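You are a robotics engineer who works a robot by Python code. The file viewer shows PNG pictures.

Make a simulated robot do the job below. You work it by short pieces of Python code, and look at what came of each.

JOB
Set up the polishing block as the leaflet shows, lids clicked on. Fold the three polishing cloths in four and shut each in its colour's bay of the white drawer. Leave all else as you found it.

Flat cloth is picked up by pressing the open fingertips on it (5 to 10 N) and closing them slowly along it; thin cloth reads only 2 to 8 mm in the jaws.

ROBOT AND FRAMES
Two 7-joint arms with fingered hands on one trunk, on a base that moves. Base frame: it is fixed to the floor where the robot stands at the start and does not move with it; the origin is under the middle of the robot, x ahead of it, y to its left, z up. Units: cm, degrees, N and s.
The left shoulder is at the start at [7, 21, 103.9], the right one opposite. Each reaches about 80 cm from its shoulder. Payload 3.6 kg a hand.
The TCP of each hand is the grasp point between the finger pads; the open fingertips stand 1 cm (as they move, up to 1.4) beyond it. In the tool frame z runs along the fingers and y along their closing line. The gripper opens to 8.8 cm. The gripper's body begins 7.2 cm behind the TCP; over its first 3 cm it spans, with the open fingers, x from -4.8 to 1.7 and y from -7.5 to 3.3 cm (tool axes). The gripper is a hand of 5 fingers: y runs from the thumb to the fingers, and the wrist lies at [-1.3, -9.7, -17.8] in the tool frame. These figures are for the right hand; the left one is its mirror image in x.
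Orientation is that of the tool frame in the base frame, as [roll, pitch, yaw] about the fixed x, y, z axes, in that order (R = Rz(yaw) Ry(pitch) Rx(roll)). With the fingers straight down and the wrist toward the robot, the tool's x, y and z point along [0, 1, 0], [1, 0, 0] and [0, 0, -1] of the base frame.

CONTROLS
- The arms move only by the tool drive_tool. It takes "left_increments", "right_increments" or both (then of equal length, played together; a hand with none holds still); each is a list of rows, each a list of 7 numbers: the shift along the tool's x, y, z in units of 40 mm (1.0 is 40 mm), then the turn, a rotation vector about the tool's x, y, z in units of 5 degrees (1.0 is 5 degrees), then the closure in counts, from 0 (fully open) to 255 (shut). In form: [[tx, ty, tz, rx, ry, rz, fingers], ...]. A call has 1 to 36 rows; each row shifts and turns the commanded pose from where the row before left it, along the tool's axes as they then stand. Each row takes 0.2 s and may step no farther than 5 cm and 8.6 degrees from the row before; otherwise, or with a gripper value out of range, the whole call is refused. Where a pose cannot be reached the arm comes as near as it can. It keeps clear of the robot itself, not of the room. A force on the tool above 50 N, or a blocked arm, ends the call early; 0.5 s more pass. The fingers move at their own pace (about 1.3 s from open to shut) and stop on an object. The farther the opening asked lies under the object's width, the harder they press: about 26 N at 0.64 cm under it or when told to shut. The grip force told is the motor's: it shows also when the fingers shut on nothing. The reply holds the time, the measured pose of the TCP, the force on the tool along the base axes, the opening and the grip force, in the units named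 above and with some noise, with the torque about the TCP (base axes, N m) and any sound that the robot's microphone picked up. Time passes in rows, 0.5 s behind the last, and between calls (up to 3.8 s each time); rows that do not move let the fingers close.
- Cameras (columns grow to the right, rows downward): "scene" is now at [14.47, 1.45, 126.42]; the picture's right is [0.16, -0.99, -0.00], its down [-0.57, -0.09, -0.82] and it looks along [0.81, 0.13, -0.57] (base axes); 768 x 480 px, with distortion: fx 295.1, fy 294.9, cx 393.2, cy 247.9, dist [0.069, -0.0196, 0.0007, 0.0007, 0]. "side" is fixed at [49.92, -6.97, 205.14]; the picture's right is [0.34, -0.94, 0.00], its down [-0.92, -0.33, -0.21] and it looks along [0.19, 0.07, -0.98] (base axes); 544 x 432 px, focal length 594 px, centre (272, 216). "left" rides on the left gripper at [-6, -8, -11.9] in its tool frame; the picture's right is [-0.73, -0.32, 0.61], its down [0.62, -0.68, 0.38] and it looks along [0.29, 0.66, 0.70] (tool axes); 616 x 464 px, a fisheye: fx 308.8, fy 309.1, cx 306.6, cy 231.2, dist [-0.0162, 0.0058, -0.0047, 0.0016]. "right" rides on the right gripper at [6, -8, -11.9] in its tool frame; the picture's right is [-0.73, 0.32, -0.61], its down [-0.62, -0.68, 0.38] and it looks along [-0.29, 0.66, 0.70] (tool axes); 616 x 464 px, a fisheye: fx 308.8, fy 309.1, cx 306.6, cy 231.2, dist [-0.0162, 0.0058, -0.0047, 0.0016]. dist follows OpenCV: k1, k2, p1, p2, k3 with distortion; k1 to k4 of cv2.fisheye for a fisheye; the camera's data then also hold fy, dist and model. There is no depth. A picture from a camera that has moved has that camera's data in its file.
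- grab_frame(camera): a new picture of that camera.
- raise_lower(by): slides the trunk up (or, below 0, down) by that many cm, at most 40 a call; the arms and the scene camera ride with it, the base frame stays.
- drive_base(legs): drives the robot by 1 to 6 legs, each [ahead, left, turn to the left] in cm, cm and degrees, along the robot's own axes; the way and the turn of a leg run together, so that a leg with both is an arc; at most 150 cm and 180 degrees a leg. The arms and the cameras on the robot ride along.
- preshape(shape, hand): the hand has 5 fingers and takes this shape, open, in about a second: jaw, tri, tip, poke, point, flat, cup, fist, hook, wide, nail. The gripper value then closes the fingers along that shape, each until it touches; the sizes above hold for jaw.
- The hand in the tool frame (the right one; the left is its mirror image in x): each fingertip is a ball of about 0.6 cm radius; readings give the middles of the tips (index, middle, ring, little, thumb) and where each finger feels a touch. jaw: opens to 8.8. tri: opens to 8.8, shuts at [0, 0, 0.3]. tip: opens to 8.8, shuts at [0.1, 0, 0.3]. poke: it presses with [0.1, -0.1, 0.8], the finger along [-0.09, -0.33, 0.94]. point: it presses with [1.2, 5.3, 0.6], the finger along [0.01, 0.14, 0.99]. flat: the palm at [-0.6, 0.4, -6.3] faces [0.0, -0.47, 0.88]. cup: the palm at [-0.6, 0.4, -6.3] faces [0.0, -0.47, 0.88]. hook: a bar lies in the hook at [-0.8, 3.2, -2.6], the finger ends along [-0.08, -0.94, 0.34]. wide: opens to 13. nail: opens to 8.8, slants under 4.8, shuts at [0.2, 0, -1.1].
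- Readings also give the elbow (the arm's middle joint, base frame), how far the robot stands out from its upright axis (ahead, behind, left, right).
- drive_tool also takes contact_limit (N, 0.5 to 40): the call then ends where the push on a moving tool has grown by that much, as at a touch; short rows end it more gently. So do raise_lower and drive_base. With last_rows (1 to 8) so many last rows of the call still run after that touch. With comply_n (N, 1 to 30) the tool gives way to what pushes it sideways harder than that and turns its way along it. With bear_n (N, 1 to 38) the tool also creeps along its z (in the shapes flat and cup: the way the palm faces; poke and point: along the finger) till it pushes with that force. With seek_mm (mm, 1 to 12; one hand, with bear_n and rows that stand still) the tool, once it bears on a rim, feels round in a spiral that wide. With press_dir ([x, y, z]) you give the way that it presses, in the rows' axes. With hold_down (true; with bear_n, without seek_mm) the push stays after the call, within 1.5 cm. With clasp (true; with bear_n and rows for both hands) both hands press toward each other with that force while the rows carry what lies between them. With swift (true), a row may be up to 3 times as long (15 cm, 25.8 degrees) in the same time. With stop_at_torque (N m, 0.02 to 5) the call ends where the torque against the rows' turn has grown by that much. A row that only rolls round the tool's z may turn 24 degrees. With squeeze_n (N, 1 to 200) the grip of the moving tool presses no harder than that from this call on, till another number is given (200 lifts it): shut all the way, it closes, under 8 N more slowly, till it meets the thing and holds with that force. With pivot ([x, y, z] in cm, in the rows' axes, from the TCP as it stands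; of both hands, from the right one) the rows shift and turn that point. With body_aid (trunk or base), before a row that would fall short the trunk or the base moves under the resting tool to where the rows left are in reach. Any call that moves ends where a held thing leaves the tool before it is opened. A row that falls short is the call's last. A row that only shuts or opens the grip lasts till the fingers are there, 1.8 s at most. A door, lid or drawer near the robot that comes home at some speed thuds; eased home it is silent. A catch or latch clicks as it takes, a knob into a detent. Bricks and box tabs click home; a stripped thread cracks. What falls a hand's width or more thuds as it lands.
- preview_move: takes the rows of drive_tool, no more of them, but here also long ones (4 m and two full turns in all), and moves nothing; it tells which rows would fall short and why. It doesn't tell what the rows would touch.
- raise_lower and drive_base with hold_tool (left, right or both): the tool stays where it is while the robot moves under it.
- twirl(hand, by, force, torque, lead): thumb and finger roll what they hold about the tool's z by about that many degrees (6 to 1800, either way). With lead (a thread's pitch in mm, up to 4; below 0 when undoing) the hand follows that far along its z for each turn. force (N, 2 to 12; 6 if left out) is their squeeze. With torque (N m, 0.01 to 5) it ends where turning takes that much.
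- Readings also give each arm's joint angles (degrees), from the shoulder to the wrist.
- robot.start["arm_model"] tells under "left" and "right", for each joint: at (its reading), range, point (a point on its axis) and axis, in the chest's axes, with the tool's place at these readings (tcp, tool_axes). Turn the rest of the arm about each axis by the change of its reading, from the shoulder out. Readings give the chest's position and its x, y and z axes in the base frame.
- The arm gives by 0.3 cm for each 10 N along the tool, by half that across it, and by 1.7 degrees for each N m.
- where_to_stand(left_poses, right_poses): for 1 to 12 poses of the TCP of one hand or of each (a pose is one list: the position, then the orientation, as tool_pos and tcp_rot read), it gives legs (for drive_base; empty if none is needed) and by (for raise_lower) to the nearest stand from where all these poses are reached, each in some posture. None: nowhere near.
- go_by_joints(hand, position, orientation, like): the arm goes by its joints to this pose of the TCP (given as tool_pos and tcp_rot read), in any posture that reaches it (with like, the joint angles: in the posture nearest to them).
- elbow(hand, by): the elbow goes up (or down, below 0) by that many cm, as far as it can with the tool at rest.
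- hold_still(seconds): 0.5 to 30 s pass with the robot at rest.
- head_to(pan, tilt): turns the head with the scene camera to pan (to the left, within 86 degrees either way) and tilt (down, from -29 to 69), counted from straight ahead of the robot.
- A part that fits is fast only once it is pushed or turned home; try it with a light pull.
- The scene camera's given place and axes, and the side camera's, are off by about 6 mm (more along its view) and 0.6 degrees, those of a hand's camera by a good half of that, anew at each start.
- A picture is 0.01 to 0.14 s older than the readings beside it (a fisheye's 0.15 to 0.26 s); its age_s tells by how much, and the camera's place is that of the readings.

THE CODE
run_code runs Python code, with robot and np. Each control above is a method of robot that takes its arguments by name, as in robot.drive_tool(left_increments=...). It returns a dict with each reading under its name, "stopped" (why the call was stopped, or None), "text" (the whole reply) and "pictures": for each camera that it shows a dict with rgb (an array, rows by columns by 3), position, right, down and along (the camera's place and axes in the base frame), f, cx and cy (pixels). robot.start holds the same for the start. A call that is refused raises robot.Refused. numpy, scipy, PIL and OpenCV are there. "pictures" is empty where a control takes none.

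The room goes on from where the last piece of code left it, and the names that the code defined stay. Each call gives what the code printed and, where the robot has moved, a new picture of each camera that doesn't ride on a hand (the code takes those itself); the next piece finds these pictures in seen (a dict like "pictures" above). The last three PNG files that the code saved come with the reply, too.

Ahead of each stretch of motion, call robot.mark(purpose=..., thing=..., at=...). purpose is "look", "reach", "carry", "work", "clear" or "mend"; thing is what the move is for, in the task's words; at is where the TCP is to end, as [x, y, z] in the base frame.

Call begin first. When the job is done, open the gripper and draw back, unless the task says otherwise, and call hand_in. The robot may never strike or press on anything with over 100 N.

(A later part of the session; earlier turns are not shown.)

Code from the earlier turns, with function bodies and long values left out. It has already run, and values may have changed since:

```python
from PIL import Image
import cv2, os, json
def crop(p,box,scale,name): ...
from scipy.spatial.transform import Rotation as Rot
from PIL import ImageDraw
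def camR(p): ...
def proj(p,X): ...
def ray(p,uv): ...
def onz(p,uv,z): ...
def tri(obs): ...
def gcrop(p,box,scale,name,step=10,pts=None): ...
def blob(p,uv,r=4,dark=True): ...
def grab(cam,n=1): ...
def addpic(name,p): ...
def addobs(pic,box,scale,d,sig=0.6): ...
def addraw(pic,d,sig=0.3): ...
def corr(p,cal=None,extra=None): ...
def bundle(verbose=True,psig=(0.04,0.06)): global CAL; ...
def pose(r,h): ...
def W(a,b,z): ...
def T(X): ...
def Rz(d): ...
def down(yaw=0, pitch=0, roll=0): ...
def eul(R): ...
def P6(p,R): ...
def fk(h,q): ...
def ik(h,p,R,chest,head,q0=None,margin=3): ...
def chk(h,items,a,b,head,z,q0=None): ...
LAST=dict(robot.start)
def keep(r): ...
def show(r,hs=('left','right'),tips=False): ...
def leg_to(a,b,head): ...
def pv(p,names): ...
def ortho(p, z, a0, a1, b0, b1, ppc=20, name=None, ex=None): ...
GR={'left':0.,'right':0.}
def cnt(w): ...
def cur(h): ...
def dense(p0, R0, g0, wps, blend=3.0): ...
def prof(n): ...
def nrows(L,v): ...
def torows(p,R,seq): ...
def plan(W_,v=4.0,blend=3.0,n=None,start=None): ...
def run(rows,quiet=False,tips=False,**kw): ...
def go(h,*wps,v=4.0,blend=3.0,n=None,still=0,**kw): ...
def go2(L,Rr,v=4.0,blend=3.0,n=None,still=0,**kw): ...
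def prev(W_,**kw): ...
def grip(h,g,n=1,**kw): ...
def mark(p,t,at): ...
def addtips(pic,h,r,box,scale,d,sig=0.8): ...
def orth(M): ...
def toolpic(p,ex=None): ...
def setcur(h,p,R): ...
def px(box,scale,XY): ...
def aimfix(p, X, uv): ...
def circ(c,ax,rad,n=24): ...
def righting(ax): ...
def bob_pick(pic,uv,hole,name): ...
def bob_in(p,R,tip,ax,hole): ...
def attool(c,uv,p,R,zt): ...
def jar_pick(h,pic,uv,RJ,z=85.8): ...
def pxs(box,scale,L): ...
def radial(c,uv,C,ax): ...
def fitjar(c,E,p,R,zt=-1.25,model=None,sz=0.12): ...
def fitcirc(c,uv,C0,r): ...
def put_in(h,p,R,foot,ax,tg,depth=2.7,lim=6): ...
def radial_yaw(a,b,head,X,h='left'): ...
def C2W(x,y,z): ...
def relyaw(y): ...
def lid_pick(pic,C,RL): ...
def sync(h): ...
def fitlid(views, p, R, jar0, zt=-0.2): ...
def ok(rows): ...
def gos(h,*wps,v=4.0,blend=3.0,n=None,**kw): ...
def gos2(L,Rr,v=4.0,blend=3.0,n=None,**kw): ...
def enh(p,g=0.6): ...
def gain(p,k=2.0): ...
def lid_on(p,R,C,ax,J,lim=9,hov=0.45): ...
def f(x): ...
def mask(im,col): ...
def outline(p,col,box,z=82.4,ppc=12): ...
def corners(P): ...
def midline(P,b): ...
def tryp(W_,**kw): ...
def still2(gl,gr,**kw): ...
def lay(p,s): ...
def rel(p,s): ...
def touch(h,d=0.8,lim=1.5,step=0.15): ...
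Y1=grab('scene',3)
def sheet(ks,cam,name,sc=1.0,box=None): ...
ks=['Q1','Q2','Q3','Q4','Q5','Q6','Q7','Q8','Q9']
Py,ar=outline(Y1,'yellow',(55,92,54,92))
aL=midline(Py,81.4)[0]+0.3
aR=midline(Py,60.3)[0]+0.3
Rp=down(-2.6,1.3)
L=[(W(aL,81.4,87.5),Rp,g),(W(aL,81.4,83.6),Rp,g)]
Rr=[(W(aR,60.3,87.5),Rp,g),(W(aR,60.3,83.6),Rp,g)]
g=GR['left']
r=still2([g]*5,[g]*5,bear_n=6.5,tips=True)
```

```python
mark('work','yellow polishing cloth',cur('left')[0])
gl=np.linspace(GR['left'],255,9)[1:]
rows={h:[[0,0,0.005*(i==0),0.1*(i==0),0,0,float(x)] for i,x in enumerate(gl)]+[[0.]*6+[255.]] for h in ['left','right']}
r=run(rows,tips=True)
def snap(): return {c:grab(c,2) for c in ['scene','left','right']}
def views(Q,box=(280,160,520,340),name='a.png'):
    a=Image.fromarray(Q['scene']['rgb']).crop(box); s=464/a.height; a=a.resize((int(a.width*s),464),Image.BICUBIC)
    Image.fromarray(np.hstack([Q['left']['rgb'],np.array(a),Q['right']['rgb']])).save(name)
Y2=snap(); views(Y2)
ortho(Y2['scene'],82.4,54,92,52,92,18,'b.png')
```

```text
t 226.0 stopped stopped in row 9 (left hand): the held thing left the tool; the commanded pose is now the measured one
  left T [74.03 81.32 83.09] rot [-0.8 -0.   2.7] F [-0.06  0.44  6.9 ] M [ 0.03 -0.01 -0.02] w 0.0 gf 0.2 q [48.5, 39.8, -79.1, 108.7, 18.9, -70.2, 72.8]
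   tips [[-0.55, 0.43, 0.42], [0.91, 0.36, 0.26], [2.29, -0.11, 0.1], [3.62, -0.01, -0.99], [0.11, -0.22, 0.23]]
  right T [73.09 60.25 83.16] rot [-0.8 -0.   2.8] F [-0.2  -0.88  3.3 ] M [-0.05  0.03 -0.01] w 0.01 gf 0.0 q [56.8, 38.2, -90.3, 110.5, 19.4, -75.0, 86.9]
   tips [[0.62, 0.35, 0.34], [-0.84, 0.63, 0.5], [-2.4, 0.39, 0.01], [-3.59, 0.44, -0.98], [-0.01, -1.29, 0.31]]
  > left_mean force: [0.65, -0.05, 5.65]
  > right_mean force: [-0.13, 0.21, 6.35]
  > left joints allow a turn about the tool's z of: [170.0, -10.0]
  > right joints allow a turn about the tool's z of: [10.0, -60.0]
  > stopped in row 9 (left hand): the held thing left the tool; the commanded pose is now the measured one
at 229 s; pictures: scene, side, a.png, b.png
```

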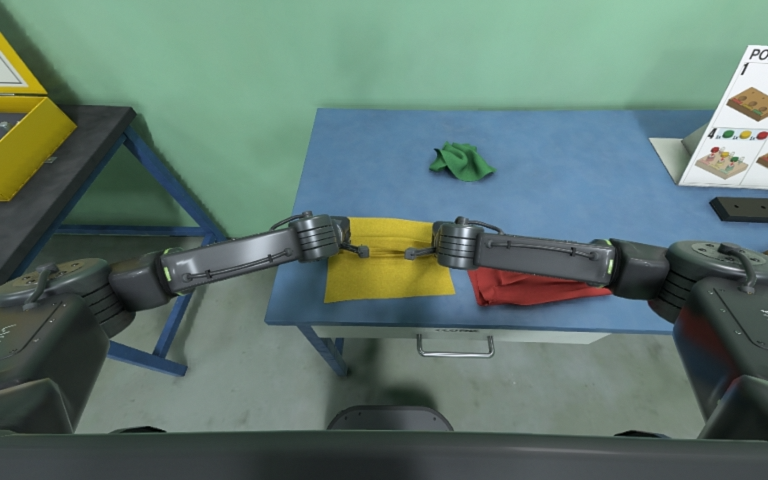

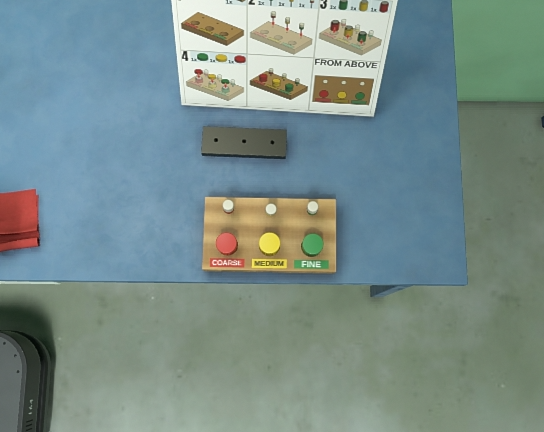

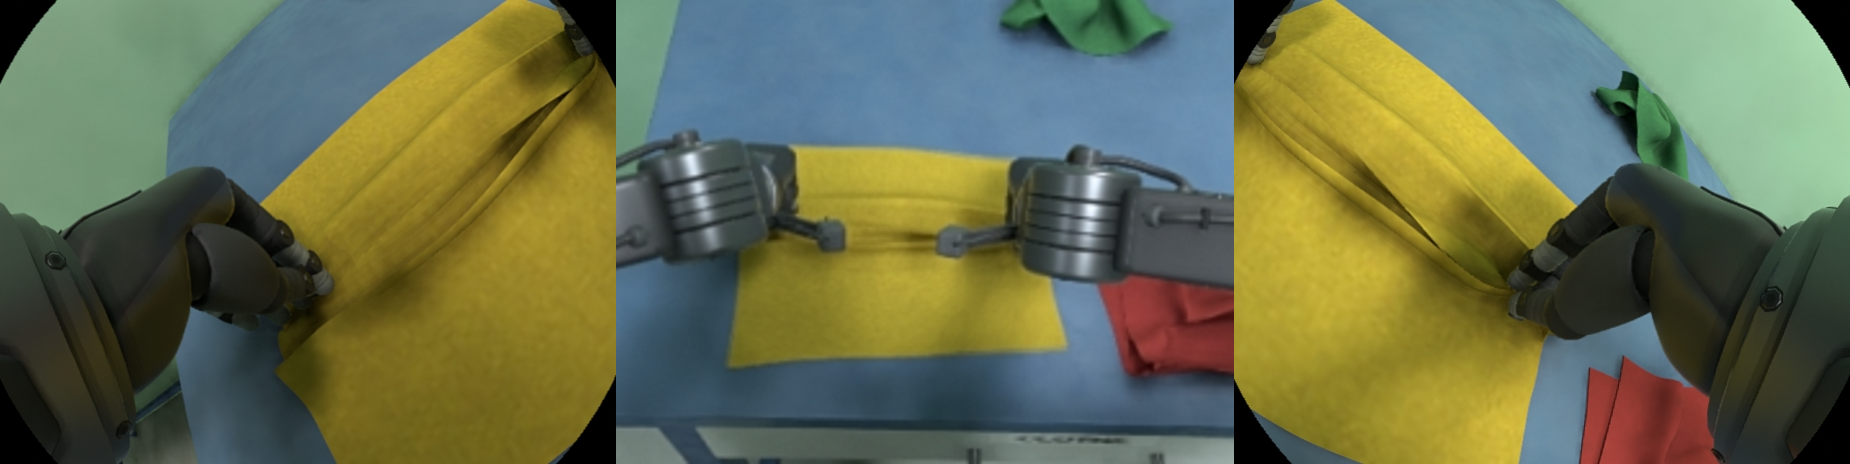

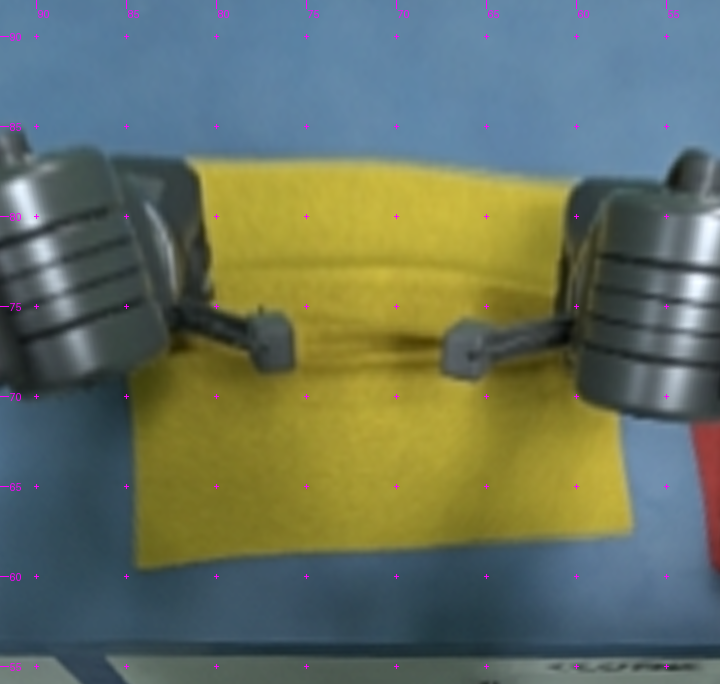

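```python
Y2=snap()
gcrop(gain(Y2['left'],1.6) if False else Y2['left'],(200,170,460,420),4,'a.png',step=0)
gcrop(Y2['right'],(160,170,420,420),4,'b.png',step=0)
ims=[ortho(Y2['left'],82.5,60,88,56,90,20),ortho(Y2['right'],82.5,60,88,54,88,20)]
Image.fromarray(np.clip(np.hstack(ims)*1.4,0,255).astype(np.uint8)).save('c.png')
print(LAST['text'])
```

```text
time: 226.0
left_tool_pos: [43.34, 101.07, 83.09]
left_tcp_rot: [179.2, 0.0, 106.4]
left_ft_force: [-0.2, 0.4, 6.9]
left_mean force: [0.65, -0.05, 5.65]
left_ft_torque: [0.03, 0.0, -0.02]
left_grip_width: 0.0
left_grip_force: 0.2
left_shape: jaw
left_fingertips: [[-0.55, 0.43, 0.42], [0.91, 0.36, 0.26], [2.29, -0.11, 0.1], [3.62, -0.01, -0.99], [0.11, -0.22, 0.23]]
left_joint angles: [48.5, 39.8, -79.1, 108.7, 18.9, -70.2, 72.8]
left_elbow: [12.45, 119.48, 105.21]
right_tool_pos: [49.35, 80.85, 83.16]
right_tcp_rot: [179.2, 0.0, 106.3]
right_ft_force: [0.1, -0.9, 3.3]
right_mean force: [-0.13, 0.21, 6.35]
right_ft_torque: [-0.06, 0.01, -0.01]
right_grip_width: 0.01
right_grip_force: 0.0
right_shape: jaw
right_fingertips: [[0.62, 0.35, 0.34], [-0.84, 0.63, 0.5], [-2.4, 0.39, 0.01], [-3.59, 0.44, -0.98], [-0.01, -1.29, 0.31]]
right_joint angles: [56.8, 38.2, -90.3, 110.5, 19.4, -75.0, 86.9]
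right_elbow: [39.97, 48.31, 107.16]
left joints allow a turn about the tool's z of: [170.0, -10.0]
right joints allow a turn about the tool's z of: [10.0, -60.0]
trunk travel left (down, up): [-75.2, 18.8]
robot x, y, heading: [0.19, 74.38, 19.4]
stands out: [53.5, 26.7, 45.1, 43.7]
chest position: [0.38, 74.31, 121.53]
chest axes: [[0.943, 0.3328, -0.0013], [-0.3328, 0.943, 0.0], [0.0013, 0.0004, 1.0]]
head pan, tilt: [0.1, 58.0]
stopped in row 9 (left hand): the held thing left the tool; the commanded pose is now the measured one
at 234 s; pictures: a.png, b.png, c.png
```

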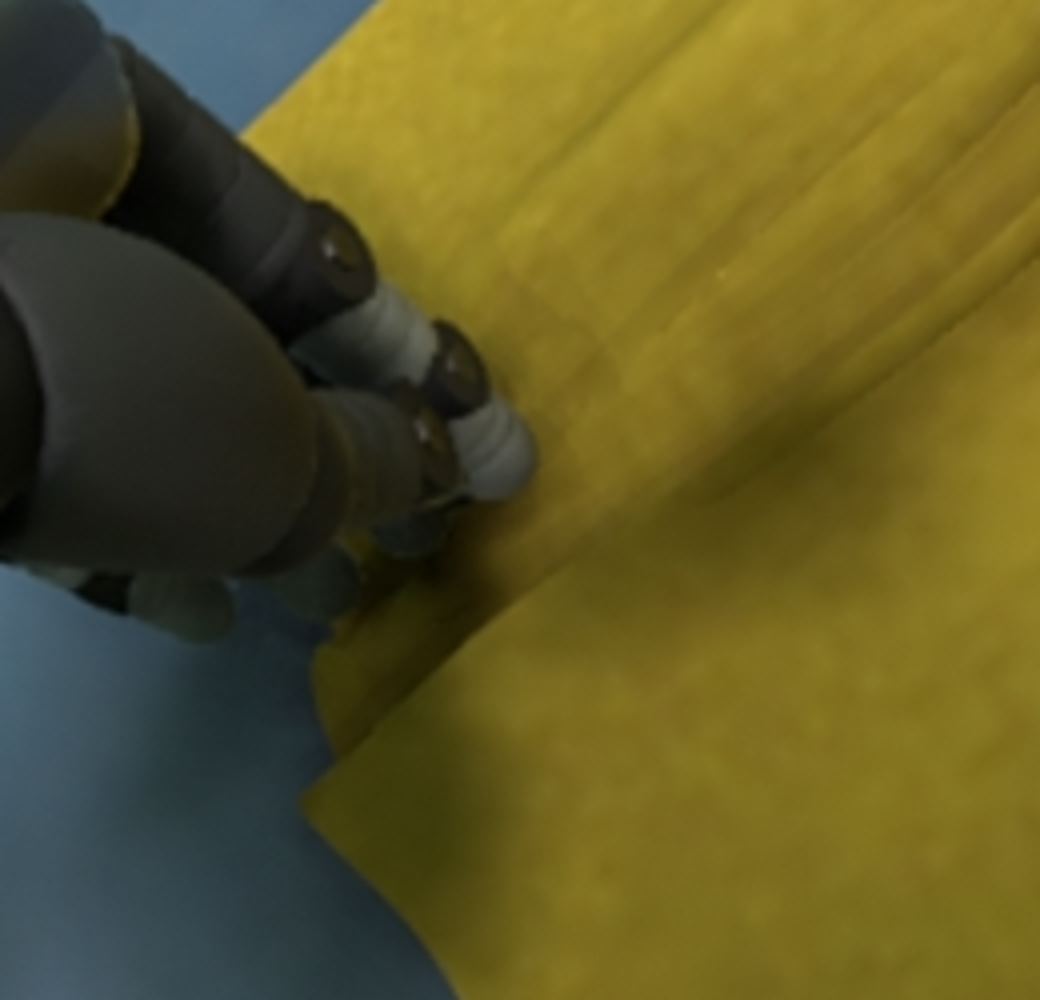

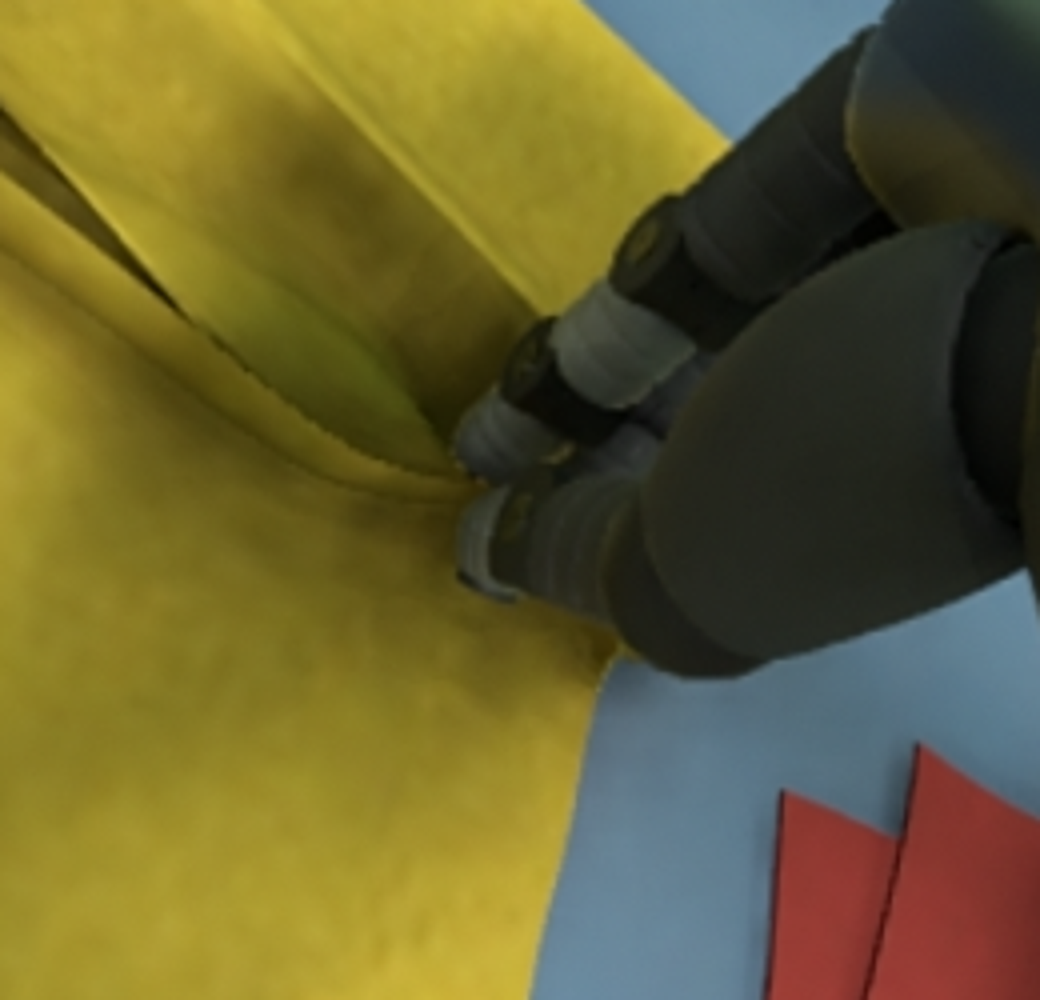

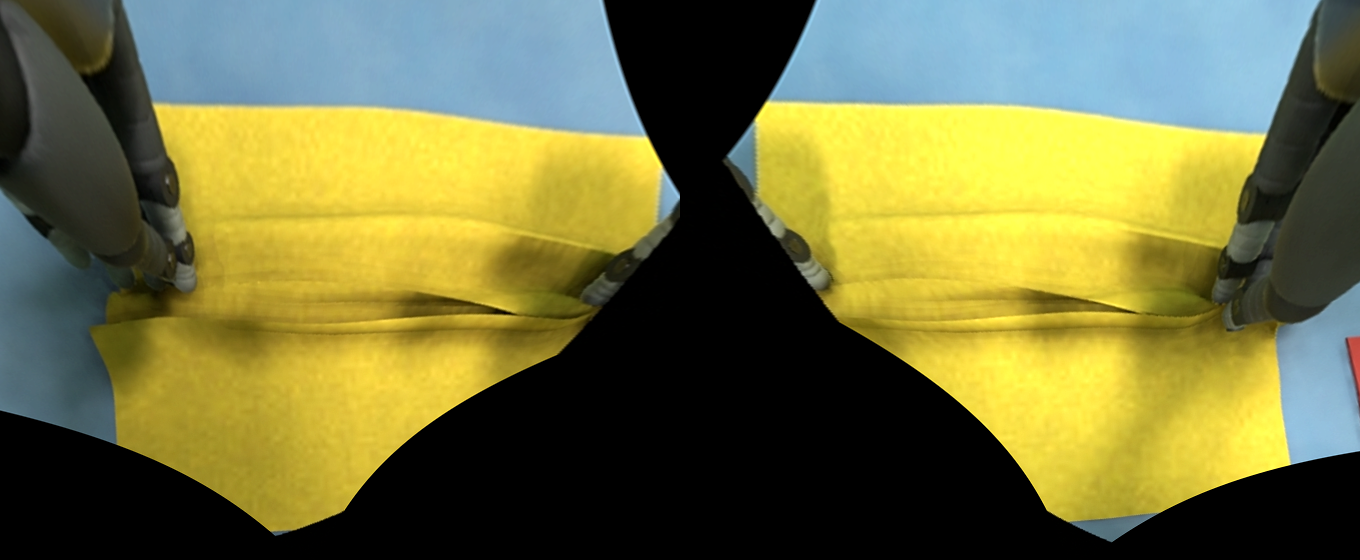

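```python
cl=corr(Y2['left']); cr=corr(Y2['right']); cs=corr(Y2['scene'])
def rayT(c,uv,zs=(82.4,83,83.5,84,84.5)):
    return [T(onz(c,uv,z)).reshape(-1)[:3].round(1).tolist() for z in zs]
for nm,uv in dict(ridge_end=(275,370.5),valley=(284,358),second=(278.5,335),ridge_mid=(325,322),ridge_mid2=(365,294)).items(): print(nm,rayT(cl,uv))
gcrop(Y2['scene'],(310,205,470,310),8,'a.png',step=10)
gcrop(Y2['right'],(0,20,300,340),3.5,'b.png',step=20)
gcrop(Y2['left'],(260,0,616,400),3,'c.png',step=20)
```

```text
ridge_end [[71.6, 85.6, 82.4], [71.3, 85.1, 83.0], [71.1, 84.7, 83.5], [70.8, 84.3, 84.0], [70.6, 83.9, 84.5]]
valley [[72.0, 84.7, 82.4], [71.6, 84.3, 83.0], [71.4, 83.9, 83.5], [71.1, 83.5, 84.0], [70.9, 83.2, 84.5]]
second [[73.3, 84.5, 82.4], [72.9, 84.1, 83.0], [72.6, 83.7, 83.5], [72.3, 83.4, 84.0], [72.0, 83.0, 84.5]]
ridge_mid [[72.3, 81.7, 82.4], [71.9, 81.4, 83.0], [71.7, 81.1, 83.5], [71.4, 80.9, 84.0], [71.1, 80.6, 84.5]]
ridge_mid2 [[72.1, 79.2, 82.4], [71.8, 79.0, 83.0], [71.5, 78.9, 83.5], [71.3, 78.7, 84.0], [71.0, 78.6, 84.5]]
at 234 s; pictures: a.png, b.png, c.png
```

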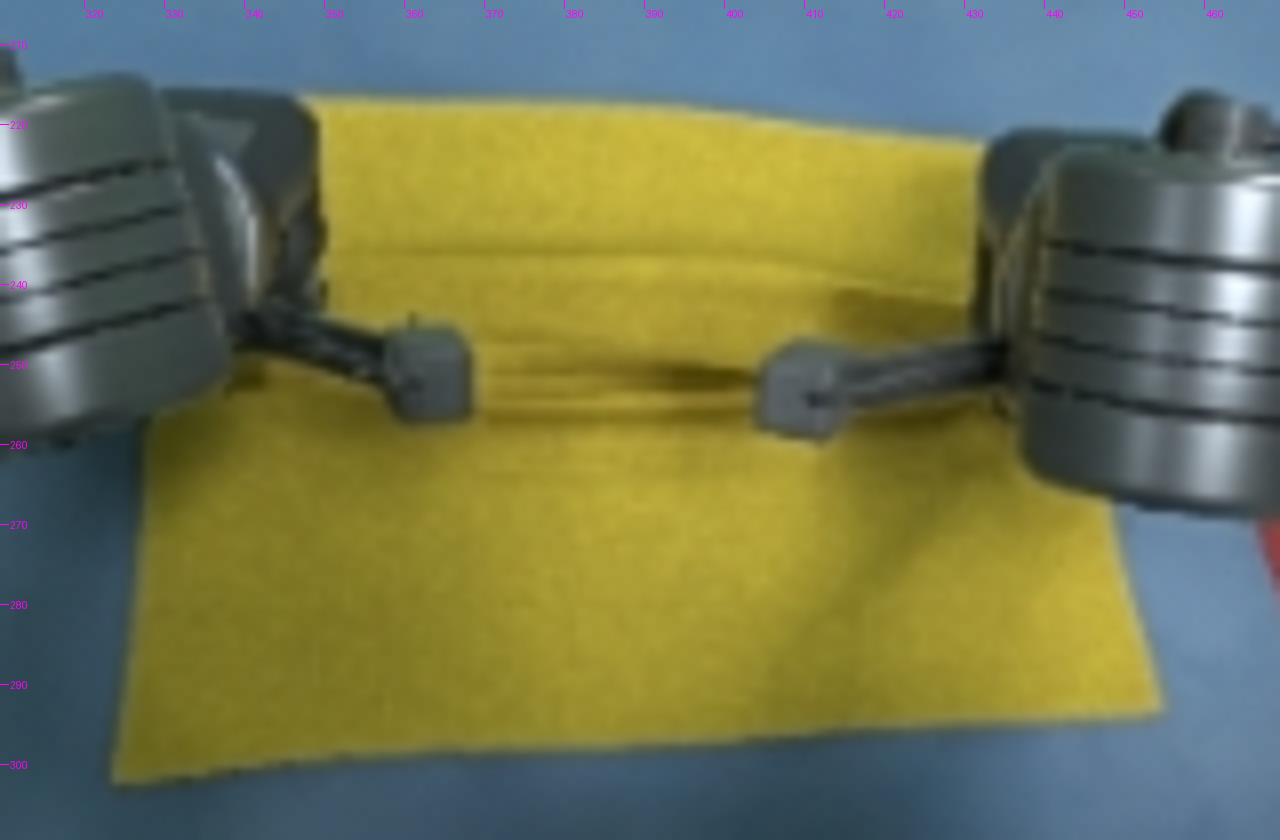

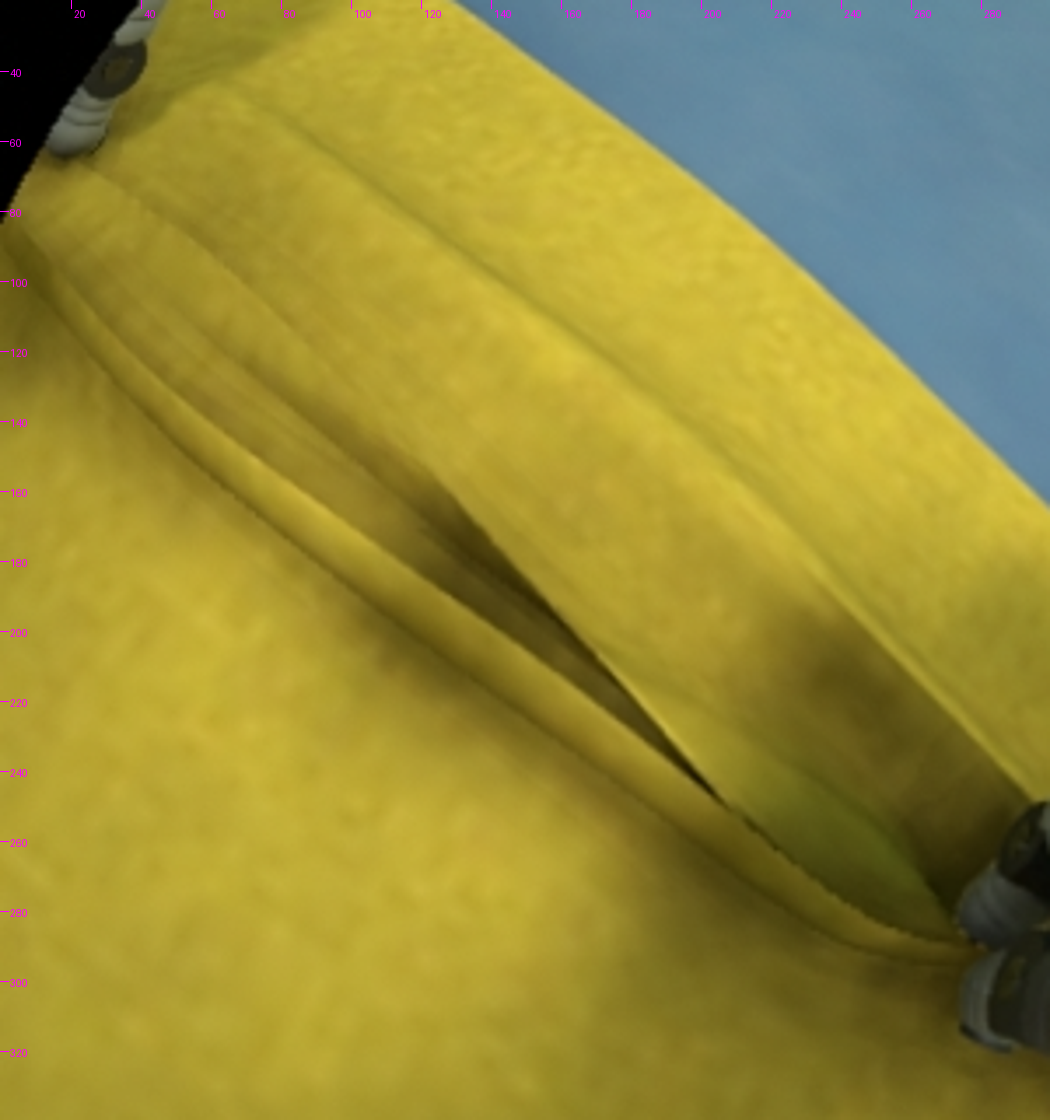

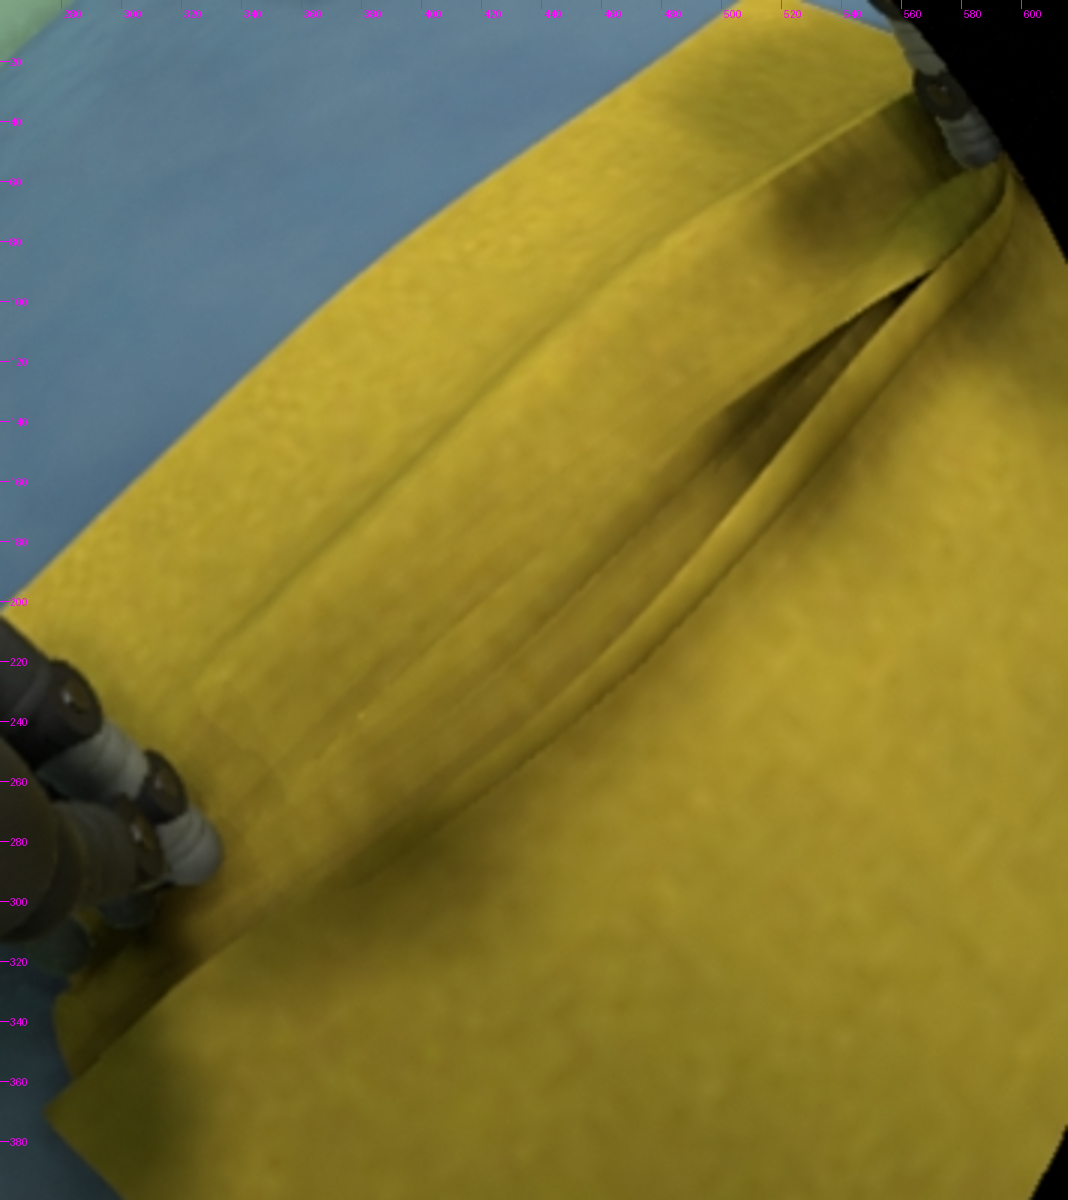

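```python
mark('mend','yellow polishing cloth',W(69.9,81.6,83.3))
p,R=cur('left'); a,b,z=T(p)
Rp=down(-2.6,1.6); g=cnt(4.5)
L=[(W(a,b,84.9),R,240),(W(69.9,81.6,85.0),Rp,g),(W(69.9,81.6,83.55),Rp,g)]
pr,Rr0=cur('right')
Rr=[(pr+[0,0,0.0],down(-2.6,2.2),255)]
r=go2(L,Rr,n=9,blend=0.8,tips=True)
Y3=snap(); views(Y3,(300,190,480,320))
```

```text
t 236.3 stopped None
  left T [70.06 81.7  83.28] rot [-1.7 -0.   2.6] F [0.83 0.24 0.6 ] M [ 0.03 -0.02  0.02] w 4.25 gf 0.1 q [44.5, 43.2, -79.4, 117.9, 13.5, -74.6, 76.5]
   tips [[-0.53, 2.79, 0.37], [0.92, 2.79, 0.46], [2.25, 2.87, 0.12], [3.54, 3.04, -1.04], [0.02, -2.87, 0.3]]
  right T [73.13 60.38 83.25] rot [-2.2  0.3  2.7] F [-1.55 -0.2   4.4 ] M [0.   0.   0.01] w 0.01 gf 26.2 q [56.2, 38.7, -90.5, 111.5, 17.3, -75.0, 87.8]
   tips [[0.47, 0.09, 0.35], [-0.9, 0.46, 0.39], [-2.45, -0.05, 0.06], [-3.53, 0.03, -0.94], [-0.12, -0.87, 0.29]]
  > left joints allow a turn about the tool's z of: [60.0, -10.0]
  > right joints allow a turn about the tool's z of: [10.0, -60.0]
at 236 s; pictures: scene, side, a.png
```

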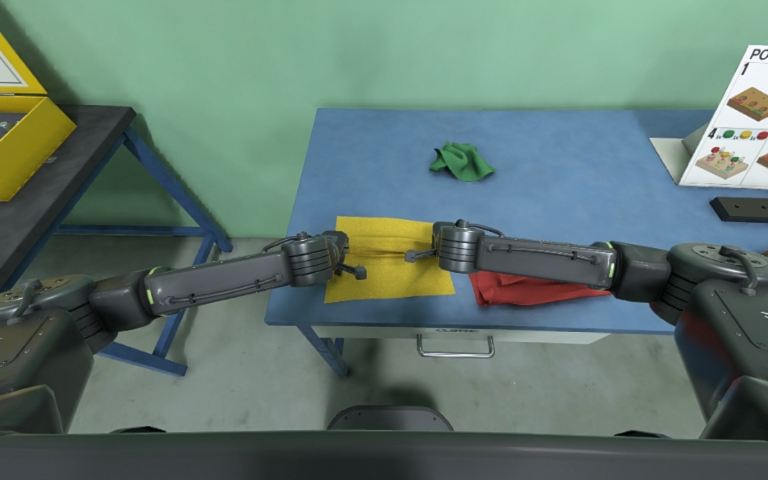

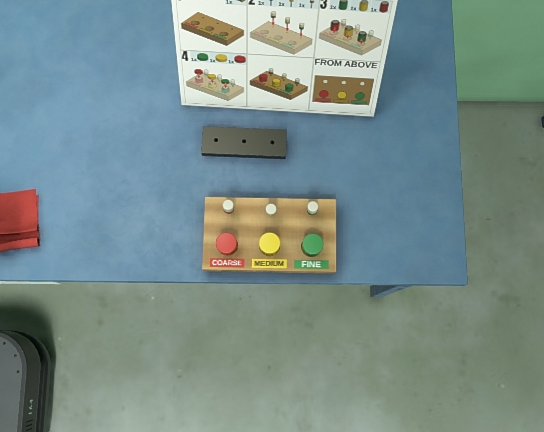

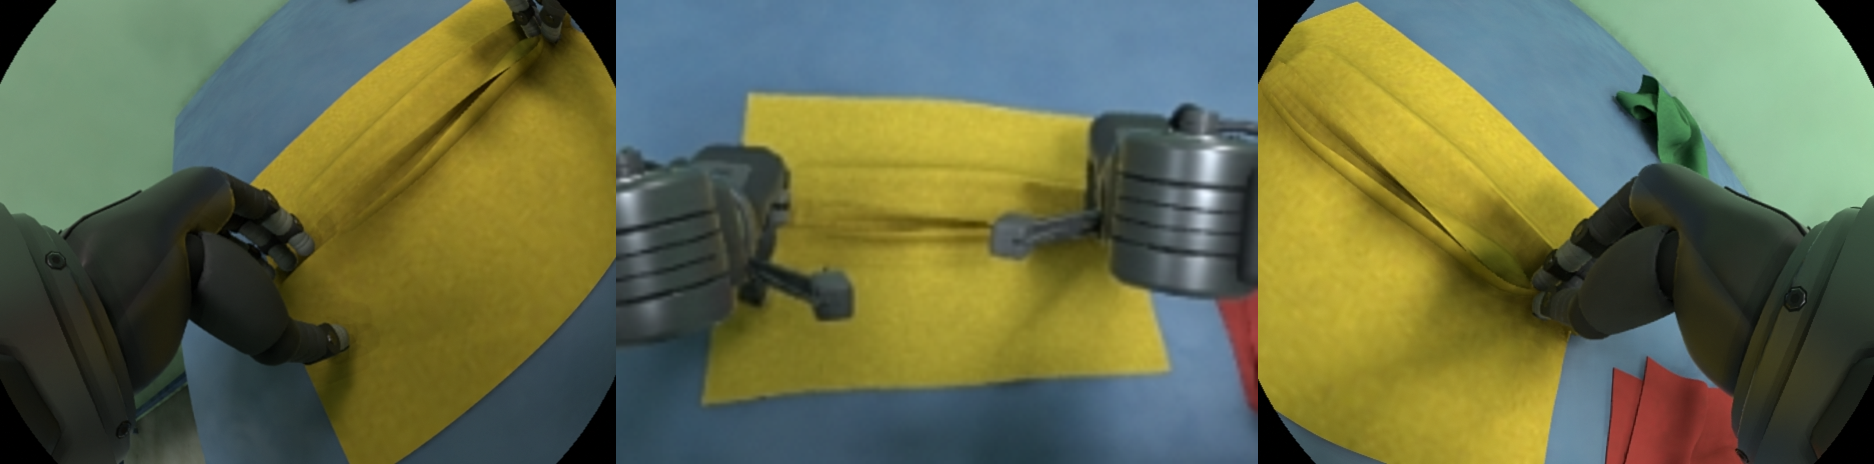

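```python
def cop(h,r=None):
    r=r or LAST; F=np.array(r[h+'_ft_force']); M=np.array(r[h+'_ft_torque']); R=cur(h)[1]
    Ft=R.T@F; Mt=R.T@M
    # centre of pressure along tool y (cm): M_x = y*Fz - z*Fy, z of the contact 0.9
    return round(float((100*Mt[0]+0.9*Ft[1])/Ft[2]),1), round(float(-Ft[2]),1)
r=still2([GR['left']]*4,[GR['right']]*4,bear_n=7,tips=True)
print([cop(h) for h in ['left','right']])
```

```text
t 237.6 stopped None
  left T [69.97 81.68 83.14] rot [-1.7 -0.   2.6] F [-0.91  0.74  9.3 ] M [0.03 0.18 0.  ] w 4.46 gf 0.1 q [44.3, 43.0, -79.4, 117.2, 13.4, -74.1, 76.3]
   tips [[-0.53, 2.79, 0.37], [0.92, 2.79, 0.33], [2.25, 2.87, 0.12], [3.54, 3.04, -1.04], [0.04, -2.86, 0.19]]
  right T [73.12 60.4  83.23] rot [-2.2  0.3  2.7] F [-0.2  -0.57  6.  ] M [ 0.04  0.04 -0.03] w 0.01 gf 26.0 q [56.1, 38.6, -90.4, 111.2, 17.3, -74.8, 87.8]
   tips [[0.47, 0.09, 0.35], [-0.9, 0.46, 0.39], [-2.45, -0.05, 0.06], [-3.53, 0.03, -0.94], [-0.12, -0.87, 0.29]]
  > left_mean force: [0.28, 0.27, 4.72]
  > right_mean force: [-0.65, -0.19, 6.09]
  > left joints allow a turn about the tool's z of: [60.0, -10.0]
  > right joints allow a turn about the tool's z of: [10.0, -60.0]
[(-1.9, 9.3), (-0.7, 6.0)]
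at 238 s; pictures: scene, side
```

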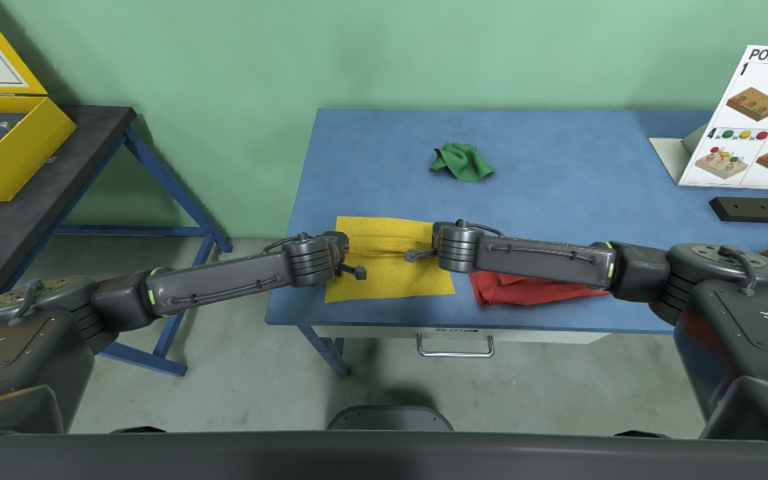

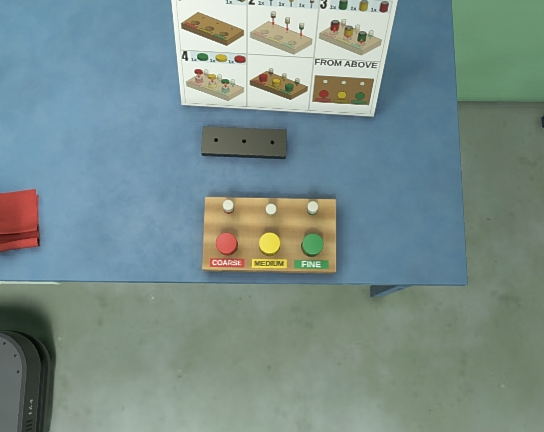

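```python
n=6
gl=np.linspace(GR['left'],5,n+1)[1:]; gr=np.linspace(245,cnt(7.6),n+1)[1:]
rows={'left':[[0,0,0,0.2/5/n,0,0,float(x)] for x in gl],'right':[[0,0,0,0.95/5/n,0,0,float(x)] for x in gr]}
r=run(rows,bear_n=7,tips=True)
print([cop(h) for h in ['left','right']])
Y4=snap(); views(Y4,(300,190,480,320))
ortho(Y4['scene'],82.4,54,92,52,92,18,'b.png')
ims=[ortho(Y4['left'],82.5,60,88,56,90,20),ortho(Y4['right'],82.5,60,88,54,88,20)]
Image.fromarray(np.clip(np.hstack(ims)*1.2,0,255).astype(np.uint8)).save('c.png')
```

```text
t 239.4 stopped None
  left T [70.09 81.68 82.76] rot [-1.9  0.1  2.7] F [ 0.41 -0.35  2.7 ] M [ 0.01 -0.06 -0.01] w 8.55 gf 0.0 q [44.0, 42.9, -79.5, 117.1, 12.8, -73.9, 76.6]
   tips [[-0.5, 5.09, 0.23], [0.95, 5.1, 0.26], [2.34, 4.97, 0.14], [3.61, 4.72, -1.51], [-0.04, -5.47, -0.13]]
  right T [73.03 60.18 83.04] rot [-1.2 -0.2  2.7] F [ 1.1  -0.17 -0.5 ] M [-0.03  0.02  0.02] w 7.75 gf 0.1 q [56.3, 38.3, -90.4, 110.7, 18.5, -75.1, 87.0]
   tips [[0.58, 4.26, 0.38], [-0.86, 4.56, 0.27], [-2.4, 4.29, 0.0], [-3.69, 4.16, -1.28], [-0.01, -5.03, 0.1]]
  > left joints allow a turn about the tool's z of: [60.0, -10.0]
  > right joints allow a turn about the tool's z of: [10.0, -60.0]
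[(1.9, 2.7), (5.3, -0.5)]
at 240 s; pictures: scene, side, a.png, b.png, c.png
```

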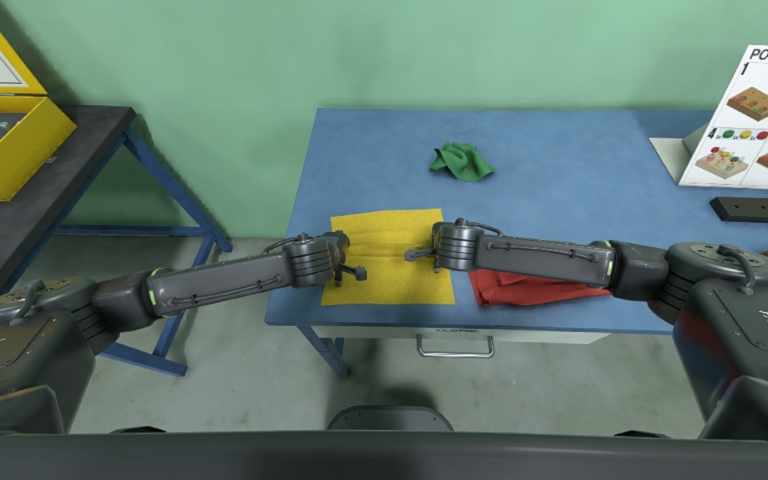

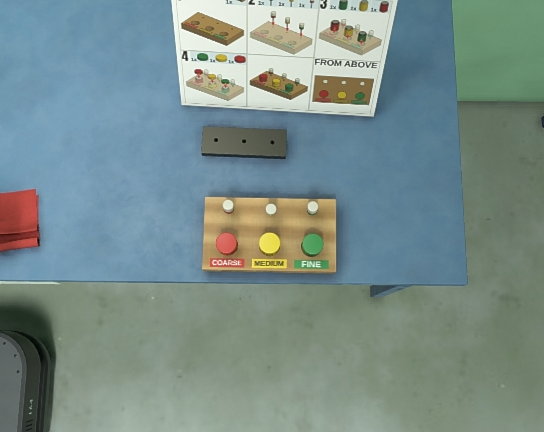

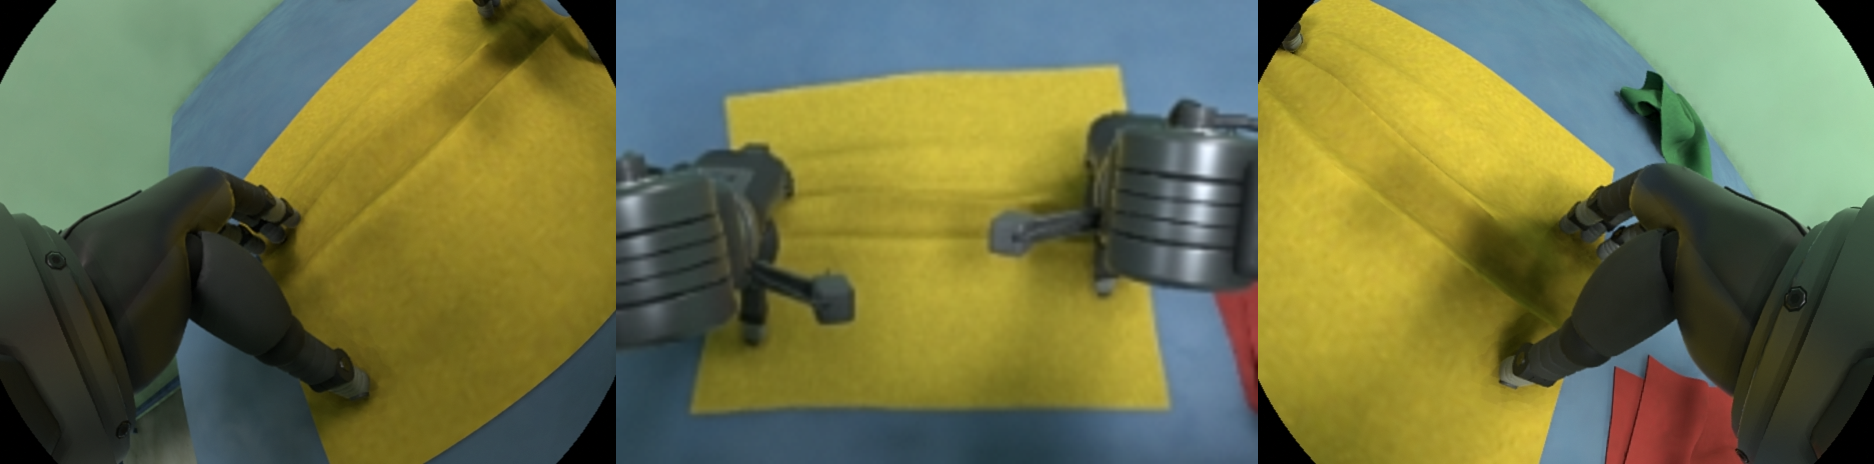

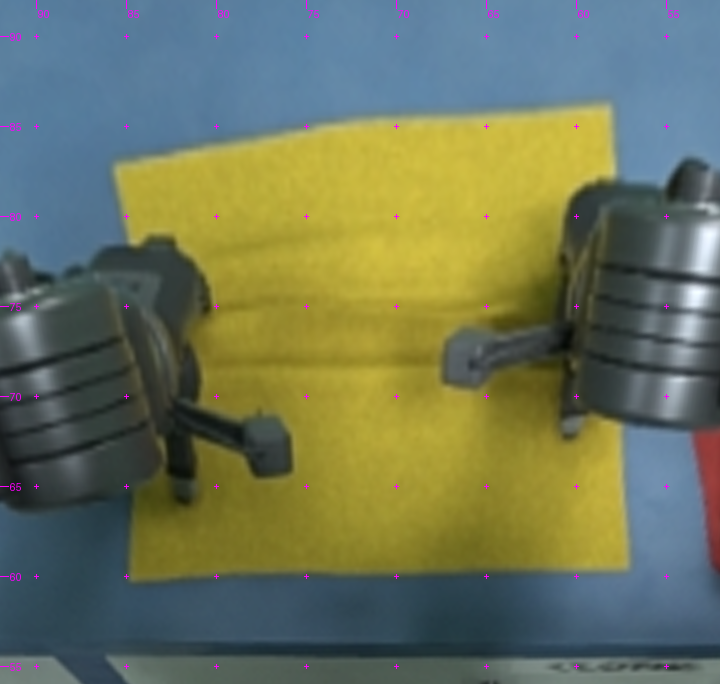

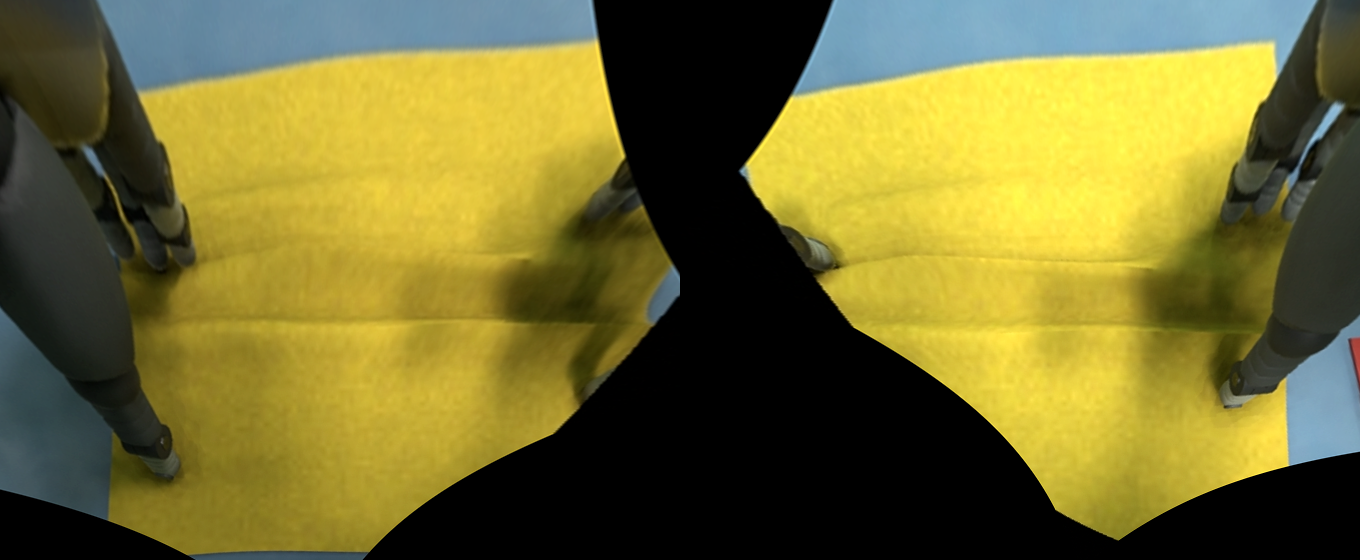

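```python
Y4={c:grab(c,5) for c in ['scene','left','right']}
def enh(im,s=12,k=6):
    g=im.astype(np.float32).mean(2); b=cv2.GaussianBlur(g,(0,0),s); return np.clip(128+k*100*(g-b)/(b+10),0,255).astype(np.uint8)
a=ortho(Y4['left'],82.45,59,88,64,88,36); b=ortho(Y4['right'],82.45,59,88,54,78,36)
Image.fromarray(np.hstack([enh(a,25,9),enh(b,25,9)])).save('a.png')
gcrop(Y4['left'],(200,130,460,464),3.3,'b.png',step=0)
gcrop(Y4['left'],(440,0,616,140),6,'c.png',step=0)
print(LAST['left_fingertips'])
```

```text
[[-0.5, 5.09, 0.23], [0.95, 5.1, 0.26], [2.34, 4.97, 0.14], [3.61, 4.72, -1.51], [-0.04, -5.47, -0.13]]
at 240 s; pictures: a.png, b.png, c.png
```

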